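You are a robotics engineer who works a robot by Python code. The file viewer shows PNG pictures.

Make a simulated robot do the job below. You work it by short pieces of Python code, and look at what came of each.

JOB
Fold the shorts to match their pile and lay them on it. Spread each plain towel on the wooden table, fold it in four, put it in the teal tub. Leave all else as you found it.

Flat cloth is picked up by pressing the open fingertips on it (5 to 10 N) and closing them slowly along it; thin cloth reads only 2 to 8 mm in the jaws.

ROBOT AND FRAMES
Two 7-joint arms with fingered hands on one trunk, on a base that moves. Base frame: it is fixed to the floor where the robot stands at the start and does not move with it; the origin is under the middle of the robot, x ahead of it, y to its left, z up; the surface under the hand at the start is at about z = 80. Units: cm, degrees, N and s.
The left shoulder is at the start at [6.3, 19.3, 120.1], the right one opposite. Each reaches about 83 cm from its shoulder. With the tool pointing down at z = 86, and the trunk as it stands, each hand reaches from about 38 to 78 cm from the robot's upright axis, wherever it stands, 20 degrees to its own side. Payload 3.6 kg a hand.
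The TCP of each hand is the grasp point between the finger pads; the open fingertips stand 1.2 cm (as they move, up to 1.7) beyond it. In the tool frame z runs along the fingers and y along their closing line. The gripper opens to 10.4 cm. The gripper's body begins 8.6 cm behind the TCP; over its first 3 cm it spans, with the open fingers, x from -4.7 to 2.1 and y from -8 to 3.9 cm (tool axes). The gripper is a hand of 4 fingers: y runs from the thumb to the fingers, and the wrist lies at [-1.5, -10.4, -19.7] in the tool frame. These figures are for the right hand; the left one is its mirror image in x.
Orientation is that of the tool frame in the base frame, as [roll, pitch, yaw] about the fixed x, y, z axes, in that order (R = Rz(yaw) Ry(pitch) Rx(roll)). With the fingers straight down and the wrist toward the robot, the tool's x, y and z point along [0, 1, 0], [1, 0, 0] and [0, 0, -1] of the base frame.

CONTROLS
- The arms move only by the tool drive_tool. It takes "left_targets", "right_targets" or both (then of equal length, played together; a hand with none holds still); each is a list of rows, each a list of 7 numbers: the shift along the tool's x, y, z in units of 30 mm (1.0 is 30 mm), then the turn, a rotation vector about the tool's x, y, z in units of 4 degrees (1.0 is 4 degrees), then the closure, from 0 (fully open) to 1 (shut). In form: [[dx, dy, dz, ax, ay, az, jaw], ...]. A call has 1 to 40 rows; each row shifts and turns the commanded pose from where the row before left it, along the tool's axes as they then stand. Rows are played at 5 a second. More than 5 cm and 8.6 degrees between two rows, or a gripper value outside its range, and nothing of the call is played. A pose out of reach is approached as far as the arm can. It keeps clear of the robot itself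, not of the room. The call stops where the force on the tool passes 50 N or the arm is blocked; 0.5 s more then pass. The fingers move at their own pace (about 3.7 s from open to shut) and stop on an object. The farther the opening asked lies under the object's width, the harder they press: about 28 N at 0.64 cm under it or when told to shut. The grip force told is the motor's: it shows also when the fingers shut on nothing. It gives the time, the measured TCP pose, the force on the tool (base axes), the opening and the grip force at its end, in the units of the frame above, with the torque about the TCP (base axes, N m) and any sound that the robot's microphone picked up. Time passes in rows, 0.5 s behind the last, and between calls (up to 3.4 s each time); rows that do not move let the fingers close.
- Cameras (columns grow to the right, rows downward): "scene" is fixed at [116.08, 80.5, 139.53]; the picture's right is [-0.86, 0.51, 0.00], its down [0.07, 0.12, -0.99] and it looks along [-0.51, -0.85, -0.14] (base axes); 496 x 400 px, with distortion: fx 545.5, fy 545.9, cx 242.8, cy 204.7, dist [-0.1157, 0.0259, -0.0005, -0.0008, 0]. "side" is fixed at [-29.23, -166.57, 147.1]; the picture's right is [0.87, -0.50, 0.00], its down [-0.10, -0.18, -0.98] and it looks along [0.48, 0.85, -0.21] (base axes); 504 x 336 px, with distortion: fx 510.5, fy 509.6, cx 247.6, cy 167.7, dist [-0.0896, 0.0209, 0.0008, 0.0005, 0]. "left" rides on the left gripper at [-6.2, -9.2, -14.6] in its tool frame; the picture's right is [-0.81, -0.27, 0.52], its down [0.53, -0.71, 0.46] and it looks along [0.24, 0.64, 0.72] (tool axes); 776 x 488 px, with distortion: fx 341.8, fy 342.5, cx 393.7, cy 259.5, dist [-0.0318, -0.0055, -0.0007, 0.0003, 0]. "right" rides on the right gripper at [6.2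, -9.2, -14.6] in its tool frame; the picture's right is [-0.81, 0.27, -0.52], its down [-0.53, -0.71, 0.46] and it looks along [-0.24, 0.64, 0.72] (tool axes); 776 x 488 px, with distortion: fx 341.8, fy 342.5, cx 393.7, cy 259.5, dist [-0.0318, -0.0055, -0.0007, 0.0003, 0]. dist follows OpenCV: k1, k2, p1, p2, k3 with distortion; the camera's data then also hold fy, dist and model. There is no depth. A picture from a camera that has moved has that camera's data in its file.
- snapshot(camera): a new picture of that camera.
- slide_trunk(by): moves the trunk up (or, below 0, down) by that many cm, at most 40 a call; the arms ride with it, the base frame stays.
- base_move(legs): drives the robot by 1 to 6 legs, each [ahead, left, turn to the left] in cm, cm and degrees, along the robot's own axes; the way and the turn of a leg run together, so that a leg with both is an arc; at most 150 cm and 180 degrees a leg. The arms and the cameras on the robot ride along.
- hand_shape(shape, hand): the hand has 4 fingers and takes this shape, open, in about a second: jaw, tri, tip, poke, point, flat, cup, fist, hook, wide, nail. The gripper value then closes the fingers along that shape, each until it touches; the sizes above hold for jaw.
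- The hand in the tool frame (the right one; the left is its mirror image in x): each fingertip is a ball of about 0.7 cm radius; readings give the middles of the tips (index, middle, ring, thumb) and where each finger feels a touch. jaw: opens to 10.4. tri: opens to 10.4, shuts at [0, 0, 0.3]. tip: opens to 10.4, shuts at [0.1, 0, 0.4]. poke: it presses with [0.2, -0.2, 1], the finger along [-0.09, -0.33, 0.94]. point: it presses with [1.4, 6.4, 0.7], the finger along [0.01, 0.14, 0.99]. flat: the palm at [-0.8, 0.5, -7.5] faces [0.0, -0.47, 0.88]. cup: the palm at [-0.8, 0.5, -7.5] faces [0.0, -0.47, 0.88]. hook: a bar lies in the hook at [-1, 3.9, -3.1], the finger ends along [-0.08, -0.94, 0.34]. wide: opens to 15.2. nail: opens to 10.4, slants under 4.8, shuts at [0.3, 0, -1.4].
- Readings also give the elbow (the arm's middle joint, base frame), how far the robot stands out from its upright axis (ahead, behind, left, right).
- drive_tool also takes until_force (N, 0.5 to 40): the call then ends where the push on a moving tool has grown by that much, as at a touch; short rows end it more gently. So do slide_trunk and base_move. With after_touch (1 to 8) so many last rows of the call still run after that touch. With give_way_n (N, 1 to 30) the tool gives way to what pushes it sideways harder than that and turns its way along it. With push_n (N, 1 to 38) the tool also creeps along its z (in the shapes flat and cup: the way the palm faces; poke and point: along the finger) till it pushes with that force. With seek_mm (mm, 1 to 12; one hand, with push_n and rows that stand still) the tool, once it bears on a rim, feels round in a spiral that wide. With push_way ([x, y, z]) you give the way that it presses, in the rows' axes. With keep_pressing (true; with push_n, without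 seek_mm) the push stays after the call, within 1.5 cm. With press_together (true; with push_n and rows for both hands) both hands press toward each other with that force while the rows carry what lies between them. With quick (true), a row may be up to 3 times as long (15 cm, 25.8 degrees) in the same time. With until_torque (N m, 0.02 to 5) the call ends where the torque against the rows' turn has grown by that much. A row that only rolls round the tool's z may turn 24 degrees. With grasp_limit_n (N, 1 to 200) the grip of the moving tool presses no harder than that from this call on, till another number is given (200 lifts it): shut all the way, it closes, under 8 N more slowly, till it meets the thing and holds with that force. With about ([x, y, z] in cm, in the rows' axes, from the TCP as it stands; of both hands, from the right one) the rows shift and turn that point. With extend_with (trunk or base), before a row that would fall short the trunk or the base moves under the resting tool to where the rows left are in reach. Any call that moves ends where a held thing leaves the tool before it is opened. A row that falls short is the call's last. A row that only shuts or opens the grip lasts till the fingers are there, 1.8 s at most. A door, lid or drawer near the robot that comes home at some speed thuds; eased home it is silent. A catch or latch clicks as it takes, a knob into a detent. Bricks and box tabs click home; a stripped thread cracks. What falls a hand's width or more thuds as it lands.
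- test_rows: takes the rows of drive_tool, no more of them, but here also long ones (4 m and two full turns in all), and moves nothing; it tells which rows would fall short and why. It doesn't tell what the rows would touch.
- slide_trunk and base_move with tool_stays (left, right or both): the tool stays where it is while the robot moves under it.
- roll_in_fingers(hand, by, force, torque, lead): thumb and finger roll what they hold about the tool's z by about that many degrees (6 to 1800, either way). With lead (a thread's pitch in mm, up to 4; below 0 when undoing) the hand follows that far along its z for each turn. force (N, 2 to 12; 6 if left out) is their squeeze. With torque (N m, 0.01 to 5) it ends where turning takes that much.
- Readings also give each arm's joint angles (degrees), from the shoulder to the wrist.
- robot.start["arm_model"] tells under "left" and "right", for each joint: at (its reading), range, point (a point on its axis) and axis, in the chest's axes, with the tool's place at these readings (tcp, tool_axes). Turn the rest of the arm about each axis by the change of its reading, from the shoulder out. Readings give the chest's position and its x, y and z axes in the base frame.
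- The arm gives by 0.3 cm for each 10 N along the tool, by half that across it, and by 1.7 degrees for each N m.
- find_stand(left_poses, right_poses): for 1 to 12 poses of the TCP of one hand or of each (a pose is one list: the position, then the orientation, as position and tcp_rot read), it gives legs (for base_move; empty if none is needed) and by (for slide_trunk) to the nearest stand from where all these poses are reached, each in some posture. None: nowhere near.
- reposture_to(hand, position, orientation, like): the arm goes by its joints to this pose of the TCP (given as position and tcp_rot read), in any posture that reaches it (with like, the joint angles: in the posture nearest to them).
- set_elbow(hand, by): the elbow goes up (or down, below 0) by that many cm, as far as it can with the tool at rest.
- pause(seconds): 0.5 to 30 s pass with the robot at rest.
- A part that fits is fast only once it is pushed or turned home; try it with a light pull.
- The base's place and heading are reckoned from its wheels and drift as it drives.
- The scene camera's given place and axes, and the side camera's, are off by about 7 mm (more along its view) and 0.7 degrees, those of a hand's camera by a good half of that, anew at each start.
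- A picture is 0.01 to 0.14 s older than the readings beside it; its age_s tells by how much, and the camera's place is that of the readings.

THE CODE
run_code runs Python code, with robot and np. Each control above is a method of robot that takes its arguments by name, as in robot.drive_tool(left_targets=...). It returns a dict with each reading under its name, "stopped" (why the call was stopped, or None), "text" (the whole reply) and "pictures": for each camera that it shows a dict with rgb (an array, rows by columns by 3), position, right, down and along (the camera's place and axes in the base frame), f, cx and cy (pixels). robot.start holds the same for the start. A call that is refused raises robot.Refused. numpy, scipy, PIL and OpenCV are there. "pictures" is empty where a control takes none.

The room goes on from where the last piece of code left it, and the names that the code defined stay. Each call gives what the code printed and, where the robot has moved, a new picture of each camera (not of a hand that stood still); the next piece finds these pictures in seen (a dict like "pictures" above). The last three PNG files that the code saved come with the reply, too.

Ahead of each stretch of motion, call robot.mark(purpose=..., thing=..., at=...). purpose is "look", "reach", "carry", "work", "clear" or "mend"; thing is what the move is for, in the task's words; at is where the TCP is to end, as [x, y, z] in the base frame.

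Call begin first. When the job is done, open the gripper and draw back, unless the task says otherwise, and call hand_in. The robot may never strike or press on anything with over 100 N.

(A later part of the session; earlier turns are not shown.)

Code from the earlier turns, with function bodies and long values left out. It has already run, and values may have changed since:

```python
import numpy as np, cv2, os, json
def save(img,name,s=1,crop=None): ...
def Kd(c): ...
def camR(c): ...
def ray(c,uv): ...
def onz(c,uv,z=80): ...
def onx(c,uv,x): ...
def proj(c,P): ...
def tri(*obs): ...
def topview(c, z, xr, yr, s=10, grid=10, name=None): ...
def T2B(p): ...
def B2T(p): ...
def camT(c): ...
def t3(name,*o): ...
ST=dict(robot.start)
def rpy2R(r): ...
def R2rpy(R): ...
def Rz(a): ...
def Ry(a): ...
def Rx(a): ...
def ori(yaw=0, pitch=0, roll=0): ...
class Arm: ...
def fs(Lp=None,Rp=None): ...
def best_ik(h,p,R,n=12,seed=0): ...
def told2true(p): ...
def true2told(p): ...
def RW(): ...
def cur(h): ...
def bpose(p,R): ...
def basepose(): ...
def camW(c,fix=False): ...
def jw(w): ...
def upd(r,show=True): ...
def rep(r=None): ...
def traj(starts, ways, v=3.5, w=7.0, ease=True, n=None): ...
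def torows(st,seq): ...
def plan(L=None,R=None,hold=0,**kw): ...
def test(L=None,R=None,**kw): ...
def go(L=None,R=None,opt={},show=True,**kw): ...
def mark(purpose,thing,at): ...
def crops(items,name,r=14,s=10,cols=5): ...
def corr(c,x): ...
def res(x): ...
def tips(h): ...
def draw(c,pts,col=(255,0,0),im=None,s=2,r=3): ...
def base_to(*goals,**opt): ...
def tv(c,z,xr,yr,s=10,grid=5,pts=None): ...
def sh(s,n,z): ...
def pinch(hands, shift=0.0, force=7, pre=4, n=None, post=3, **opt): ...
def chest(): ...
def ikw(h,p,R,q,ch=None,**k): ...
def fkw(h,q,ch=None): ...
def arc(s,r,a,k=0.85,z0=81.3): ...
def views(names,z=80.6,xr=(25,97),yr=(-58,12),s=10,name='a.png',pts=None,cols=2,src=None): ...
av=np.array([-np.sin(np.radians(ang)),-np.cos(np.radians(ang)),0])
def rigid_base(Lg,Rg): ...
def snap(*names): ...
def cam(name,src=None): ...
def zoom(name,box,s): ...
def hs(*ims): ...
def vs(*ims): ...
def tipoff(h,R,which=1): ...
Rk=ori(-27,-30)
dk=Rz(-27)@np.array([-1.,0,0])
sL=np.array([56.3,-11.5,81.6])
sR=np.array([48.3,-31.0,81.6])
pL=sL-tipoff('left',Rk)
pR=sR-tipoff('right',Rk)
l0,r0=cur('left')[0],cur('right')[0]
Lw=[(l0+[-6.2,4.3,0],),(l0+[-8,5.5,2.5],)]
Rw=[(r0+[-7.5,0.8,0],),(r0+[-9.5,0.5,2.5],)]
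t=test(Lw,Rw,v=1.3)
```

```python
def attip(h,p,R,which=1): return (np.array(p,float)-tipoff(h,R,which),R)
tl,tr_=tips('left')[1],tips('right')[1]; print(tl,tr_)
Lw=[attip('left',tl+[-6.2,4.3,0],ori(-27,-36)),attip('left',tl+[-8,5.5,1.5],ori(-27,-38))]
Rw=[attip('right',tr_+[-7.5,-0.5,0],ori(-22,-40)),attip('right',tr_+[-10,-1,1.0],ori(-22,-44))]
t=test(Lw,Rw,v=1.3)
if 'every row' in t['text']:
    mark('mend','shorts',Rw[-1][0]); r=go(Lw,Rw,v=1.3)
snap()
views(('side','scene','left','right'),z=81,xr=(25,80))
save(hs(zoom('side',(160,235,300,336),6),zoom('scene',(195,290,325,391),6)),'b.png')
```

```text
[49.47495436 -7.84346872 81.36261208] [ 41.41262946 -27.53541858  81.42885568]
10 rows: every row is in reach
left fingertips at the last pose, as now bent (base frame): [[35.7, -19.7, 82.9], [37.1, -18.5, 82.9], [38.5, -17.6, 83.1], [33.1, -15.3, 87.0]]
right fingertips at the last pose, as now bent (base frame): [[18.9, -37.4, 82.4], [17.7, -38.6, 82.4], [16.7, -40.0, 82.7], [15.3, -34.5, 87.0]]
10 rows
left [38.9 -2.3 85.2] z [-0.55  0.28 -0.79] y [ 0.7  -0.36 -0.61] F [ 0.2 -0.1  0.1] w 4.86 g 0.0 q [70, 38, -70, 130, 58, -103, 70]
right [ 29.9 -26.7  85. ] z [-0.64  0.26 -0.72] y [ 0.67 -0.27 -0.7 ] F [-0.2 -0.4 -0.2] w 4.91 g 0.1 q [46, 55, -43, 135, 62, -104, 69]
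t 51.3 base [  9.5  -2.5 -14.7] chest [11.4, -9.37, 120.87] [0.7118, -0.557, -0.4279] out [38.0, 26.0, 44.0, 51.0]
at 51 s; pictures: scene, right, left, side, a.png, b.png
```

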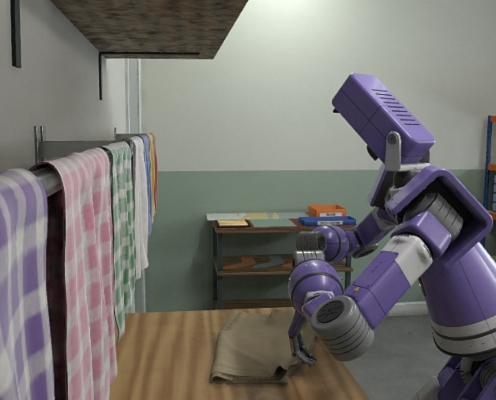

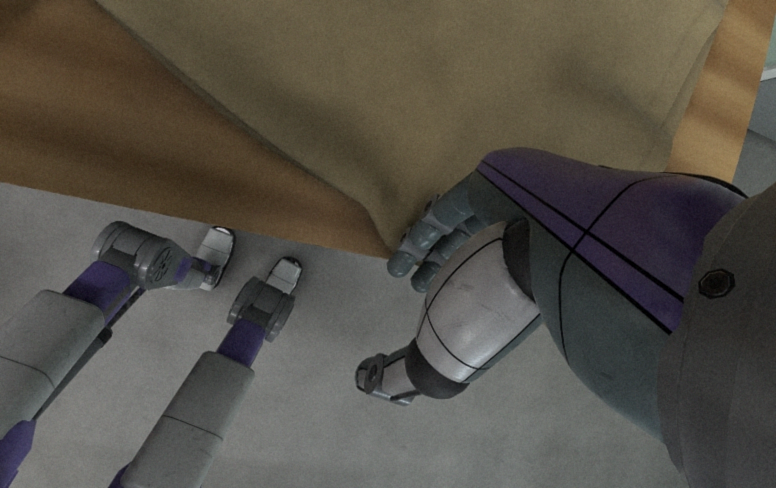

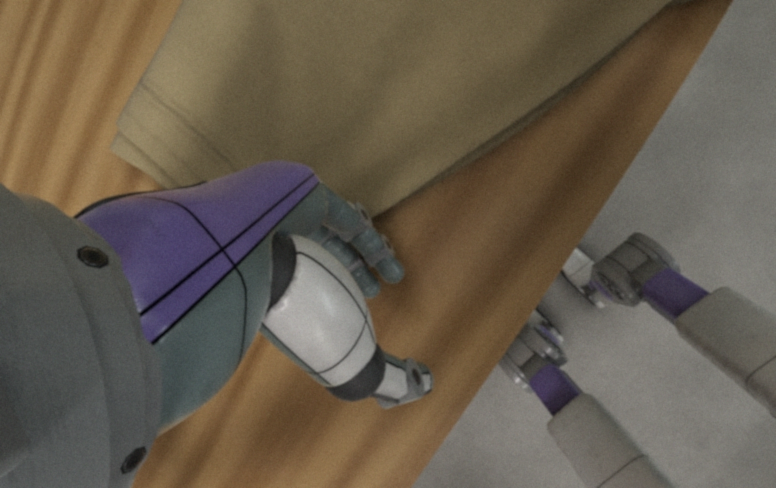

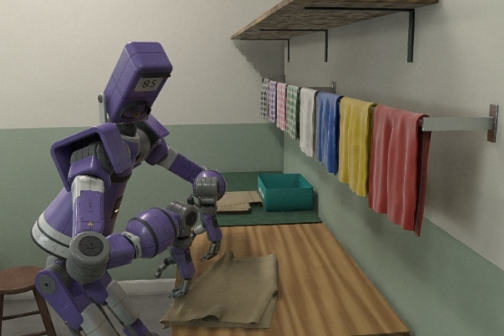

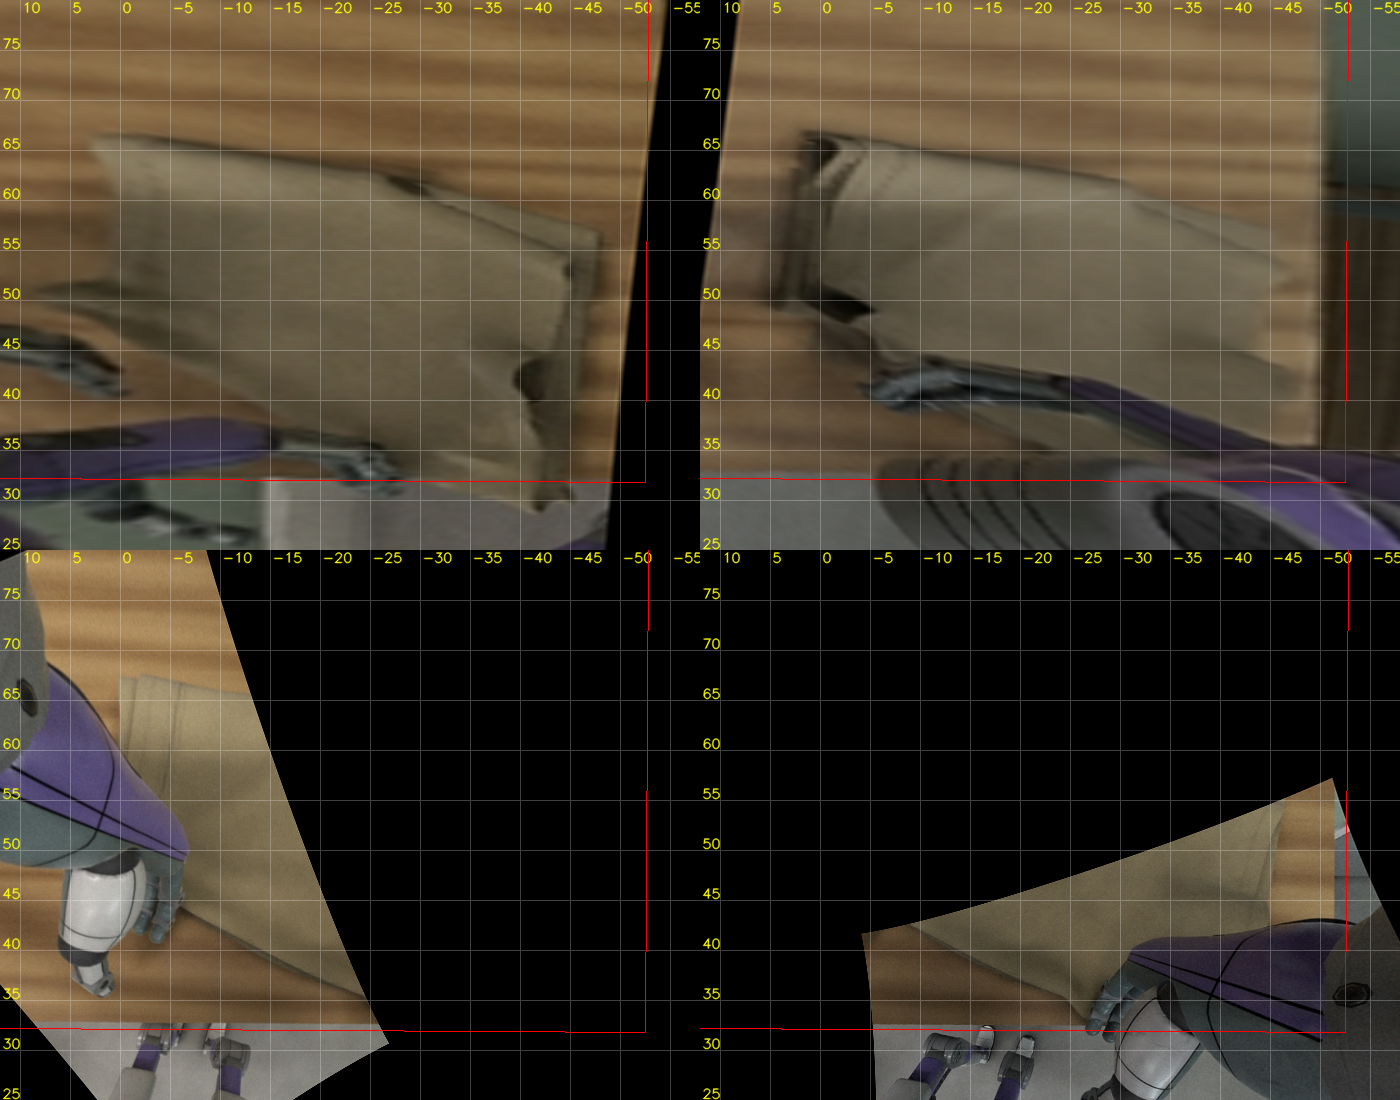

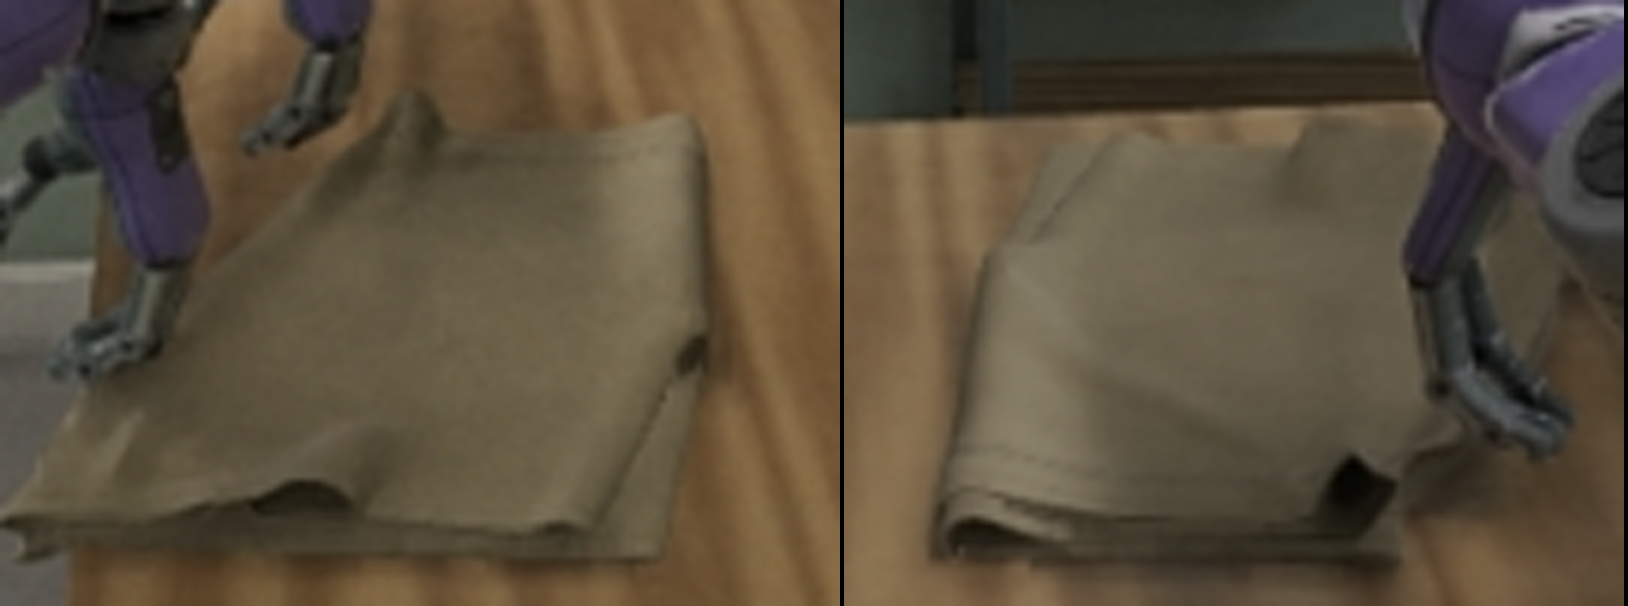

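```python
def chest_at(b):
    u,v,hd=basepose(); cp,cR=chest(); M=Rz(b[2]-hd); return M@(cp-[u,v,0])+[b[0],b[1],0],M@cR
def rel_pose(b,p,R):
    # pose that, with the base where it is now, becomes (p,R) after driving to b
    u,v,hd=basepose(); M=Rz(hd-b[2]); return M@(np.array(p,float)-[b[0],b[1],0])+[u,v,0],M@R
def sim(h,ways,b=None,q=None,start=None,pr=True,center=0.004):
    ch=chest_at(b) if b is not None else chest(); q=np.array(ST[h+'_joint angles'] if q is None else q,float)
    p,R,_=fkw(h,q,ch); out=[]
    for wp in ways:
        tr=traj({h:(p,R,0)},{h:[wp[:2]]},v=4,w=8,ease=False)[h]; worst=0
        for a,B,_ in tr:
            q,e,an=ikw(h,a,B,q,ch,it=13,margin=1,center=center); worst=max(worst,e+an/3)
        p,R=tr[-1][:2]; el=fkw(h,q,ch)[2][3]
        if pr: print(' ',h,p.round(0),'q',q.round().astype(int).tolist(),'err %.1f'%worst,'elbow',el.round())
        out.append(worst)
    return q,max(out)
B2=(10,-21,-8.6)
YL,YR=-98.6,81.4
Lw=[(sh(-2,-4.5,92),ori(YL)),(sh(-2,-4.5,81.5),),(sh(2,-4.5,81.5),),(sh(22,-4.5,99),ori(YL,10)),(sh(41,-4.5,84),ori(YL,20))]
Rw=[(sh(-2,-14.3,92),ori(YR)),(sh(-2,-14.3,81.5),),(sh(2,-14.3,81.5),),(sh(22,-14.3,99),ori(YR,-10)),(sh(41,-14.3,84),ori(YR,-20))]
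sim('left',Lw,B2);sim('right',Rw,B2)
print([w[0].round(1) for w in Lw+Rw])
```

```text
left [63. -2. 92.] q [81, 58, -54, 83, 107, -82, -73] err 0.0 elbow [ 39.  19. 111.]
  left [63. -2. 82.] q [72, 53, -56, 73, 105, -74, -84] err 0.0 elbow [ 39.  17. 107.]
  left [63. -6. 82.] q [73, 51, -57, 78, 102, -71, -78] err 0.0 elbow [ 40.  16. 106.]
  left [ 60. -25.  99.] q [88, 38, -56, 96, 100, -71, -42] err 0.0 elbow [ 46.  10. 109.]
  left [ 57. -44.  84.] q [75, 10, -64, 70, 91, -50, -56] err 0.0 elbow [ 44.  -4. 101.]
  right [53. -0. 92.] q [85, -12, -70, 76, 62, -69, -13] err 0.0 elbow [ 41. -36. 106.]
  right [53. -0. 82.] q [77, -13, -76, 65, 59, -57, -21] err 0.0 elbow [ 39. -35. 102.]
  right [53. -4. 82.] q [76, -5, -76, 75, 59, -59, -20] err 0.0 elbow [ 38. -40. 101.]
  right [ 50. -24.  99.] q [92, 23, -63, 113, 79, -87, -8] err 0.0 elbow [ 40. -55. 109.]
  right [ 47. -43.  84.] q [76, 51, -68, 115, 73, -76, -32] err 0.0 elbow [ 28. -66. 107.]
[array([63.1, -1.5, 92. ]), array([63.1, -1.5, 81.5]), array([62.6, -5.5, 81.5]), array([ 59.6, -25.3,  99. ]), array([ 56.7, -44.1,  84. ]), array([53.5, -0.1, 92. ]), array([53.5, -0.1, 81.5]), array([52.9, -4. , 81.5]), array([ 49.9, -23.8,  99. ]), array([ 47. , -42.6,  84. ])]
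at 51 s; pictures: none, as the robot has not moved
```

```python
tL=rel_pose(B2,sh(-2,-4.5,89),ori(YL)); tR=rel_pose(B2,sh(-2,-14.3,89),ori(YR))
l0,r0=cur('left'),cur('right')
Lw=[(l0[0]+[9,7,6],ori(-50,-20)),(tL[0],tL[1],jw(7))]
Rw=[(r0[0]+[9,12,7],ori(10,-25)),(tR[0],tR[1],jw(7))]
t=test(Lw,Rw,v=4,w=8)
if 'every row' in t['text']:
    mark('reach','shorts',sh(-2,-14.3,89)); r=go(Lw,Rw,v=4,w=8)
    if not r['stopped']: r=base_to(B2)
snap()
views(('side','scene','left','right'),z=81,xr=(25,80))
```

```text
15 rows: every row is in reach
left fingertips at the last pose, as now bent (base frame): [[61.1, -17.2, 88.4], [62.5, -18.3, 88.4], [63.9, -19.4, 88.7], [65.6, -12.5, 88.5]]
right fingertips at the last pose, as now bent (base frame): [[57.5, -6.3, 88.6], [58.8, -7.3, 88.6], [60.1, -8.4, 89.0], [53.9, -11.8, 88.7]]
15 rows
left [64.4 11.2 88.8] z [-0.01 -0.   -1.  ] y [-0.25 -0.97  0.  ] F [ 0.1  0.  -0.4] w 7.12 g 0.0 q [76, 56, -52, 80, 105, -80, -76]
right [55.  13.7 89. ] z [-0.01  0.   -1.  ] y [0.25 0.97 0.  ] F [-0.1 -0.   0. ] w 6.97 g 0.1 q [93, -10, -85, 73, 73, -56, -10]
t 54.9 base [  9.5  -2.5 -14.7] chest [11.4, -9.37, 120.88] [0.7119, -0.557, -0.4276] out [55.0, 26.0, 52.0, 26.0]
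left [62.8 -1.8 88.9] z [-0.01 -0.   -1.  ] y [-0.14 -0.99  0.  ] F [ 0.1  0.1 -0.2] w 7.12 g 0.0 q [77, 56, -52, 80, 105, -80, -76]
right [53.2 -0.4 89. ] z [-0.01  0.   -1.  ] y [0.14 0.99 0.  ] F [ 0.1 -0.2  0.1] w 6.97 g 0.0 q [93, -10, -85, 73, 73, -55, -10]
t 57.0 base [ 10.6 -21.6  -8.5] chest [4.52, -26.51, 120.88] [0.7695, -0.4745, -0.4275] out [55.0, 26.0, 51.0, 26.0]
at 57 s; pictures: scene, right, left, side, a.png
```

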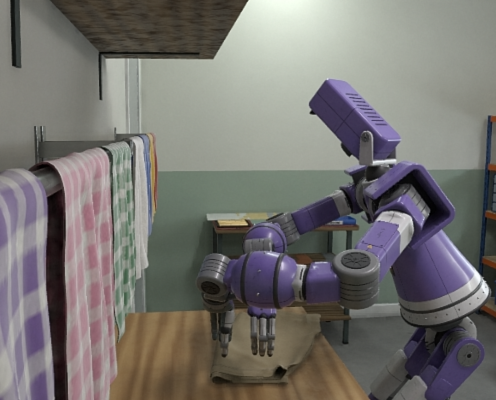

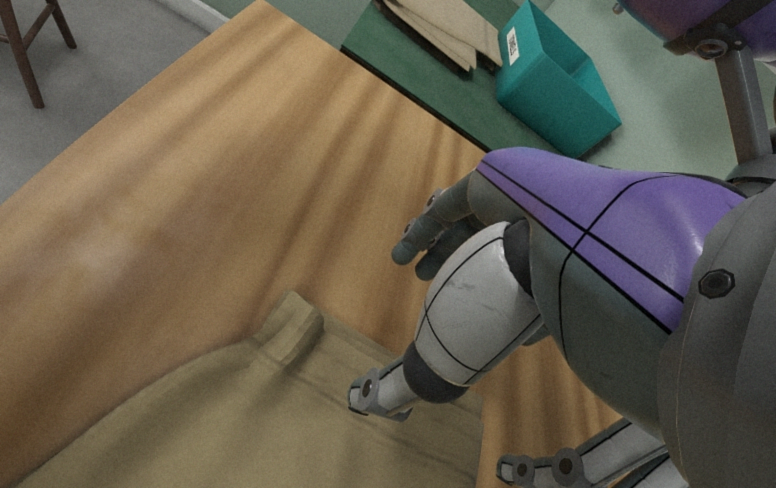

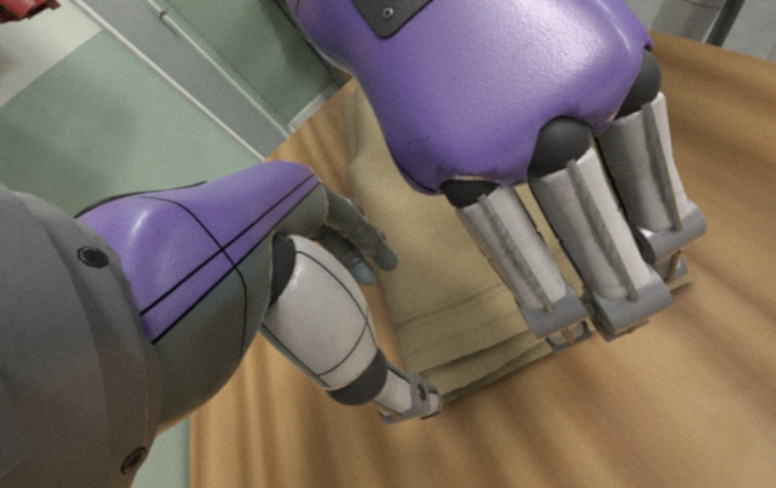

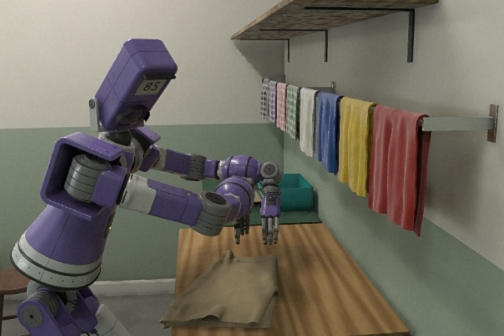

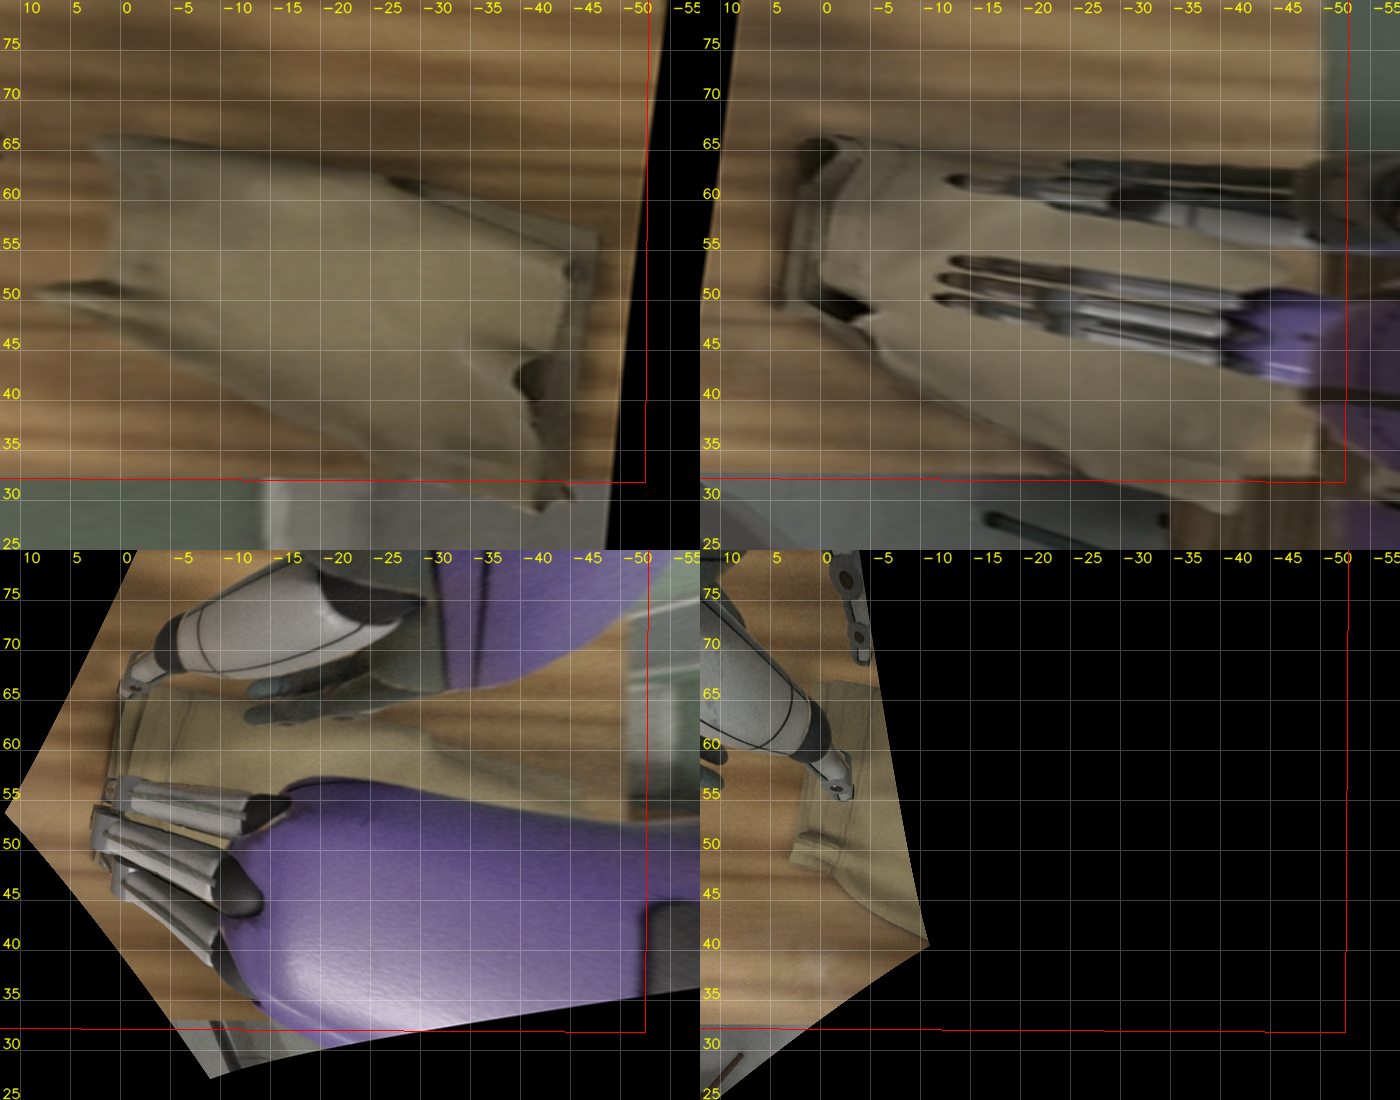

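```python
mark('reach','shorts',sh(-1,-14.3,81.5))
r=go([(sh(-0.8,-4.7,82.2),ori(YL))],[(sh(-1.0,-14.0,82.2),ori(YR))],v=2.5,show=False)
mark('work','shorts',sh(2,-14,81.3))
r=pinch(('left','right'),shift={'left':3.0,'right':-3.0},force=8,pre=5)
snap()
save(hs(zoom('side',(160,235,300,336),6),zoom('scene',(195,290,325,391),6)),'b.png')
print(ST['left_fingertips'],ST['right_fingertips'])
```

```text
left [62.4 -5.6 81.4] z [ 0.   -0.01 -1.  ] y [-0.15 -0.99  0.01] F [ 0.2 -0.5  6.9] w 0.71 g 27.4 q [70, 50, -54, 77, 100, -73, -79]
right [53.3 -3.8 81.2] z [ 0.    0.01 -1.  ] y [0.15 0.99 0.01] F [2.4 1.1 8.9] w 1.19 g 28.3 q [85, -5, -88, 73, 69, -49, -15]
t 63.3 base [ 10.6 -21.5  -8.5] chest [4.54, -26.43, 120.89] [0.7692, -0.4752, -0.4272] out [55.0, 26.0, 49.0, 26.0]
[[-1.22, 1.04, 0.4], [0.95, 0.81, 0.18], [2.66, 0.7, 0.01], [-0.49, 0.05, -0.06]] [[0.8, 1.43, 0.24], [-1.12, 1.31, 0.38], [-2.77, 1.06, 0.0], [0.19, -0.1, -0.09]]
at 63 s; pictures: scene, right, left, side, b.png
```

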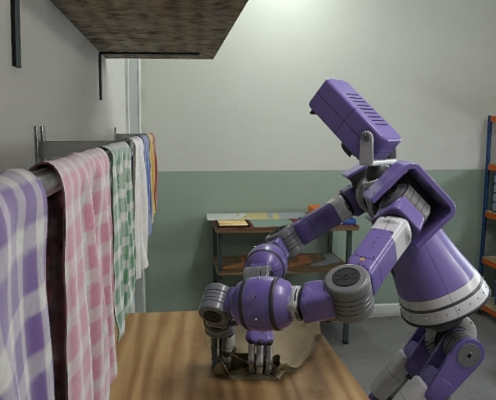

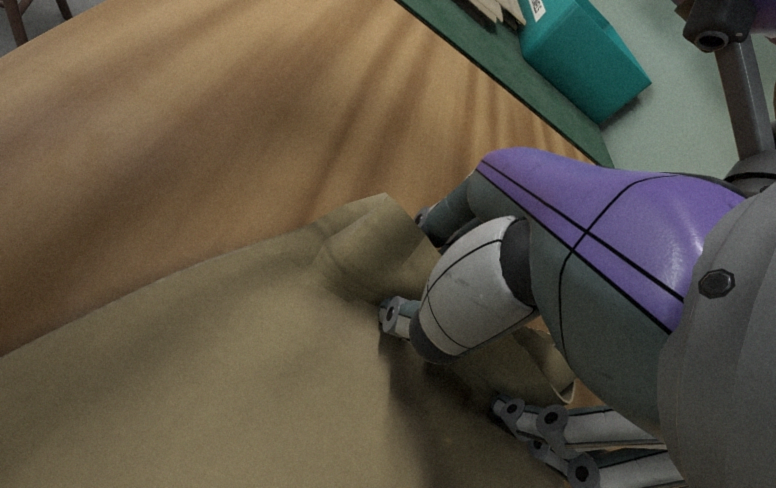

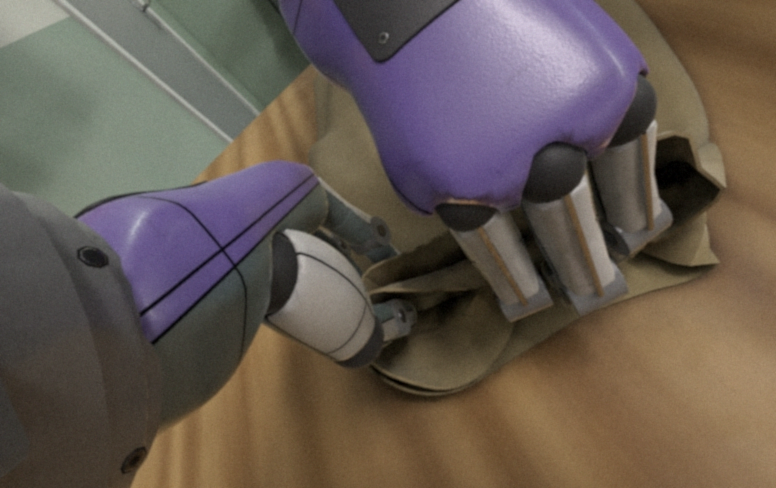

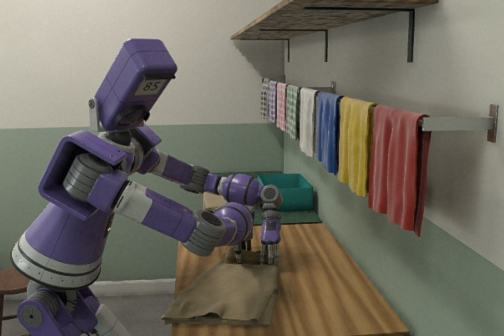

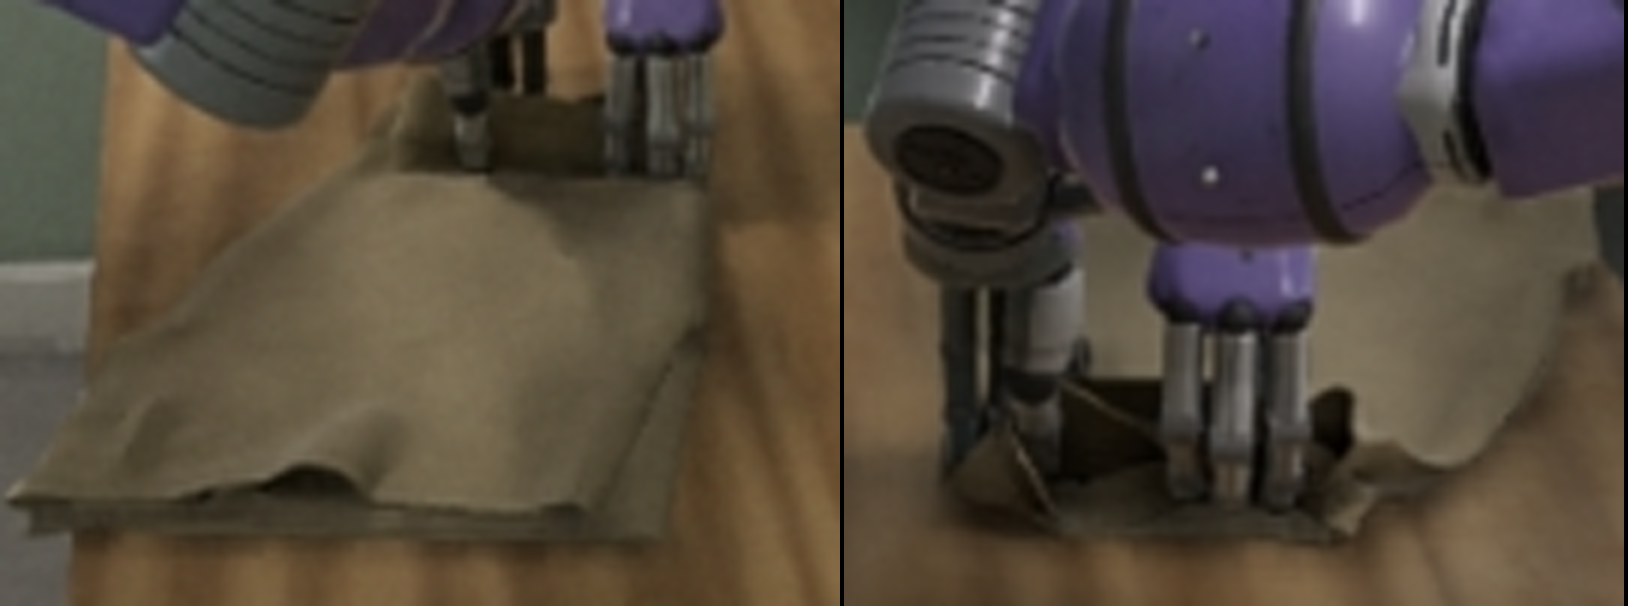

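```python
l0,r0=cur('left')[0],cur('right')[0]
d=av*3+[0,0,5]
mark('work','shorts',r0+d)
r=go([(l0+d,)],[(r0+d,)],v=1.2)
snap()
save(hs(zoom('side',(160,235,300,336),6),zoom('scene',(195,290,325,391),6)),'b.png')
```

```text
7 rows
left [61.9 -8.5 86. ] z [-0. -0. -1.] y [-0.15 -0.99  0.  ] F [-0.7  0.2 -0.5] w 0.27 g 28.0 q [74, 50, -53, 85, 99, -75, -69]
right [52.9 -6.9 85.8] z [ 0. -0. -1.] y [0.15 0.99 0.  ] F [ 0.7 -0.4 -0.1] w 0.82 g 28.1 q [89, 2, -85, 85, 69, -55, -10]
t 65.2 base [ 10.6 -21.5  -8.5] chest [4.62, -26.4, 120.88] [0.769, -0.475, -0.4278] out [55.0, 26.0, 49.0, 26.0]
at 65 s; pictures: scene, right, left, side, b.png
```

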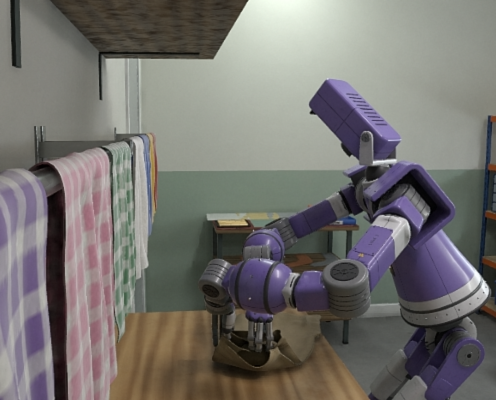

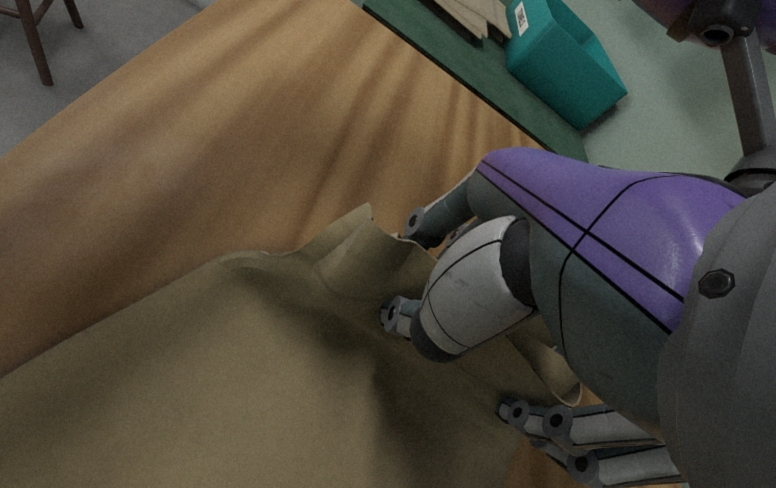

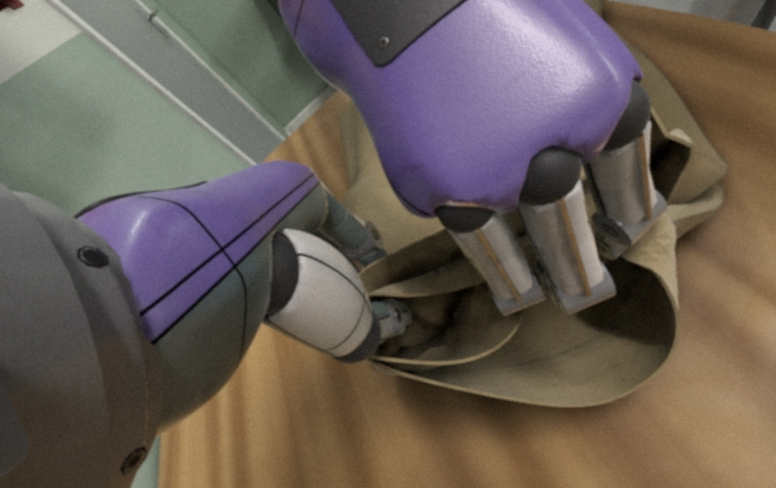

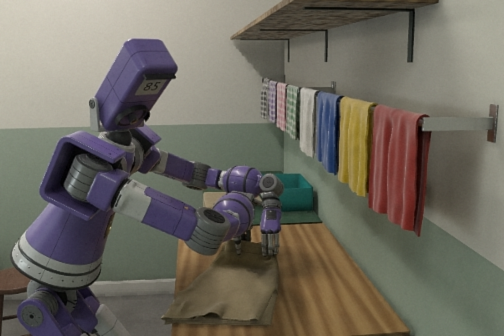

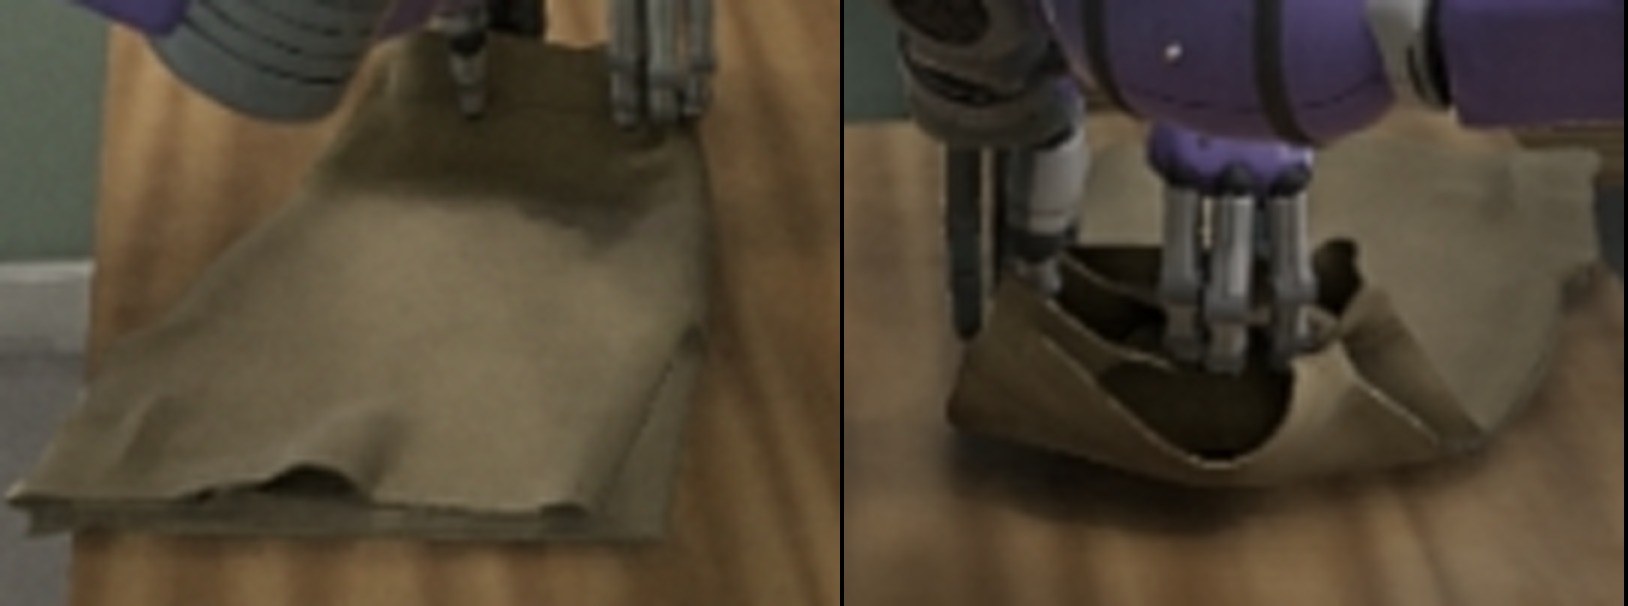

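```python
Lw=[(sh(17,-4.7,98.5),ori(YL,-10)),(sh(22,-4.7,99),ori(YL,-15)),(sh(39,-4.7,84.2),ori(YL,-30))]
Rw=[(sh(17,-13.9,98.5),ori(YR,10)),(sh(22,-13.9,99),ori(YR,15)),(sh(39,-13.9,84.2),ori(YR,35))]
t=test(Lw,Rw,v=2.4)
if 'every row' in t['text']:
    mark('work','shorts',Rw[-1][0]); r=go(Lw,Rw,v=2.4)
snap()
views(('side','scene'),z=81.5,xr=(25,80))
save(hs(zoom('side',(160,235,300,336),6),zoom('scene',(195,290,325,391),6)),'b.png')
```

```text
21 rows: every row is in reach
left fingertips at the last pose, as now bent (base frame): [[34.7, -61.4, 83.0], [36.5, -62.1, 83.6], [37.9, -62.8, 83.9], [35.6, -61.2, 84.1]]
right fingertips at the last pose, as now bent (base frame): [[27.6, -54.7, 84.6], [29.5, -56.0, 84.6], [30.6, -57.2, 84.6], [27.8, -56.3, 84.3]]
21 rows
left [ 56.9 -42.1  84.1] z [ 0.08  0.49 -0.87] y [-0.12 -0.86 -0.5 ] F [-0.5  0.4  0. ] w 0.17 g 27.9 q [97, -12, -88, 49, 76, -76, -28]
right [ 47.8 -40.8  84.2] z [ 0.08  0.57 -0.82] y [0.12 0.81 0.57] F [ 1.1  0.  -0.3] w 0.78 g 27.8 q [51, 56, -50, 92, 136, -59, -97]
t 70.1 base [ 10.6 -21.5  -8.5] chest [4.61, -26.4, 120.91] [0.7692, -0.475, -0.4274] out [56.0, 26.0, 26.0, 51.0]
at 70 s; pictures: scene, right, left, side, a.png, b.png
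```

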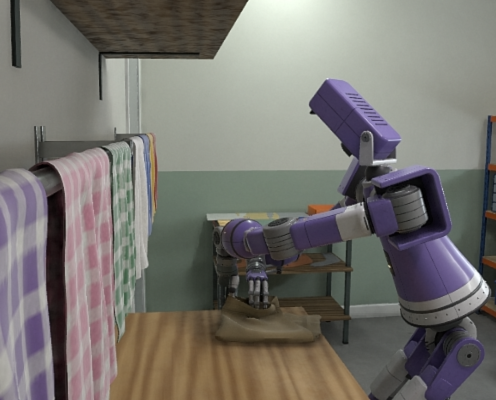

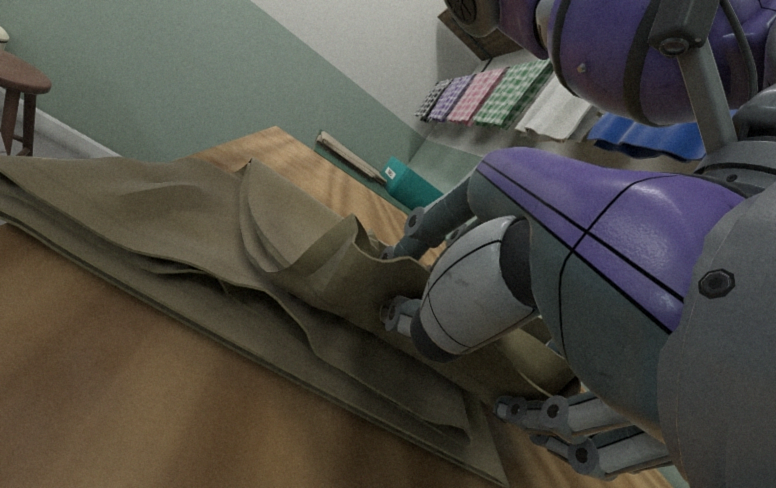

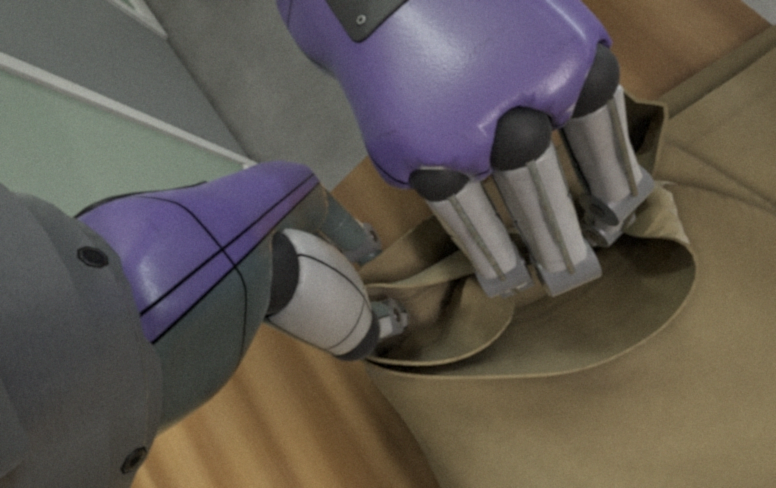

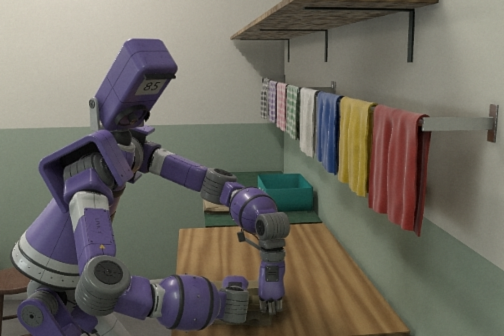

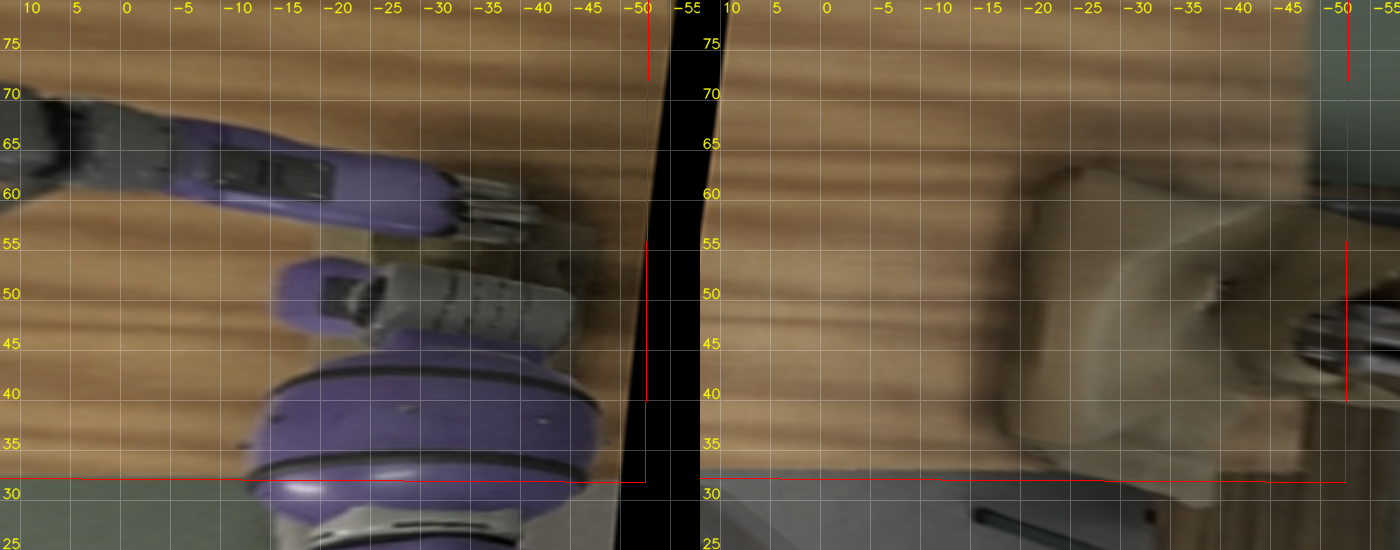

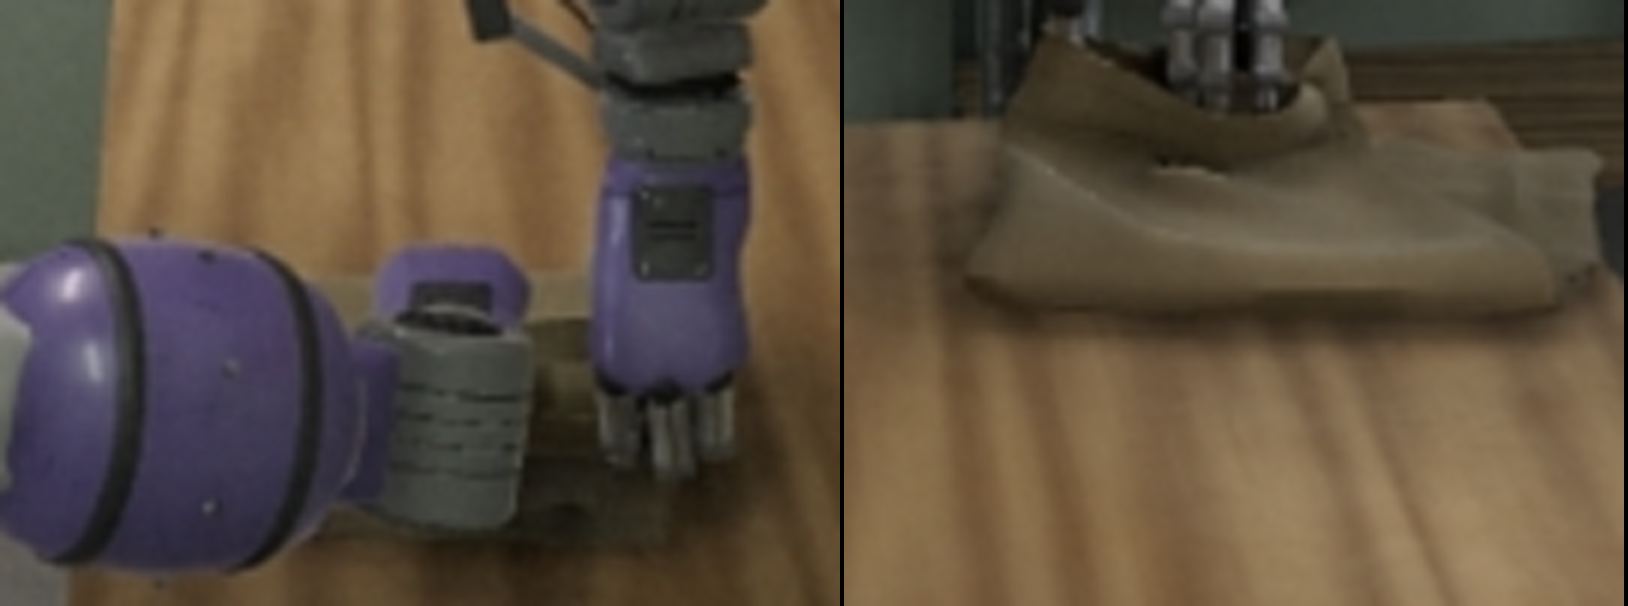

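```python
Lw=[(sh(40.3,-4.7,83.4),ori(YL,-27),1.0),(sh(40.8,-4.7,83.8),ori(YL,-22),jw(2.6))]
Rw=[(sh(40.5,-13.9,83.4),ori(YR,35),1.0),(sh(41.0,-13.9,83.8),ori(YR,30),jw(2.6))]
Lw2=[(sh(44,-4.7,87),ori(YL,-8),jw(2.6)),(sh(42,-4.7,93),ori(YL,0),jw(4))]
Rw2=[(sh(45,-13.9,87),ori(YR,20),jw(2.6)),(sh(43,-15,93),ori(YR-10,5),jw(4))]
t=test(Lw+Lw2,Rw+Rw2,v=2)
if 'every row' in t['text']:
    mark('work','shorts',Rw[0][0]); r=go(Lw[:1],Rw[:1],v=0.8,show=False)
    mark('clear','shorts',Rw2[-1][0]); r=go(Lw[1:],Rw[1:],n=5,ease=False,show=False); r=go(Lw2,Rw2,v=2.2)
snap()
views(('side','scene','left','right'),z=81.5,xr=(25,80))
save(hs(zoom('side',(160,235,300,336),6),zoom('scene',(195,290,325,391),6)),'b.png')
```

```text
9 rows: every row is in reach
left fingertips at the last pose, as now bent (base frame): [[32.9, -64.4, 92.5], [34.8, -64.9, 92.8], [36.3, -65.4, 93.0], [34.0, -63.9, 93.1]]
right fingertips at the last pose, as now bent (base frame): [[24.8, -57.4, 92.7], [26.5, -58.8, 92.8], [27.4, -60.3, 93.0], [24.7, -59.0, 93.1]]
7 rows
left [ 56.4 -45.   93. ] z [-0. -0. -1.] y [-0.15 -0.99  0.  ] F [ 0.3  0.  -0.2] w 3.71 g 0.1 q [98, 6, -79, 74, 87, -61, -28]
right [ 46.  -44.4  93.1] z [ 0.03  0.08 -1.  ] y [0.32 0.94 0.08] F [-0.1  0.2  0.5] w 3.88 g 0.0 q [69, 71, -54, 122, 101, -57, -42]
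t 74.8 base [ 10.6 -21.5  -8.5] chest [4.61, -26.41, 120.92] [0.7693, -0.4751, -0.4272] out [56.0, 26.0, 26.0, 55.0]
at 75 s; pictures: scene, right, left, side, a.png, b.png
```

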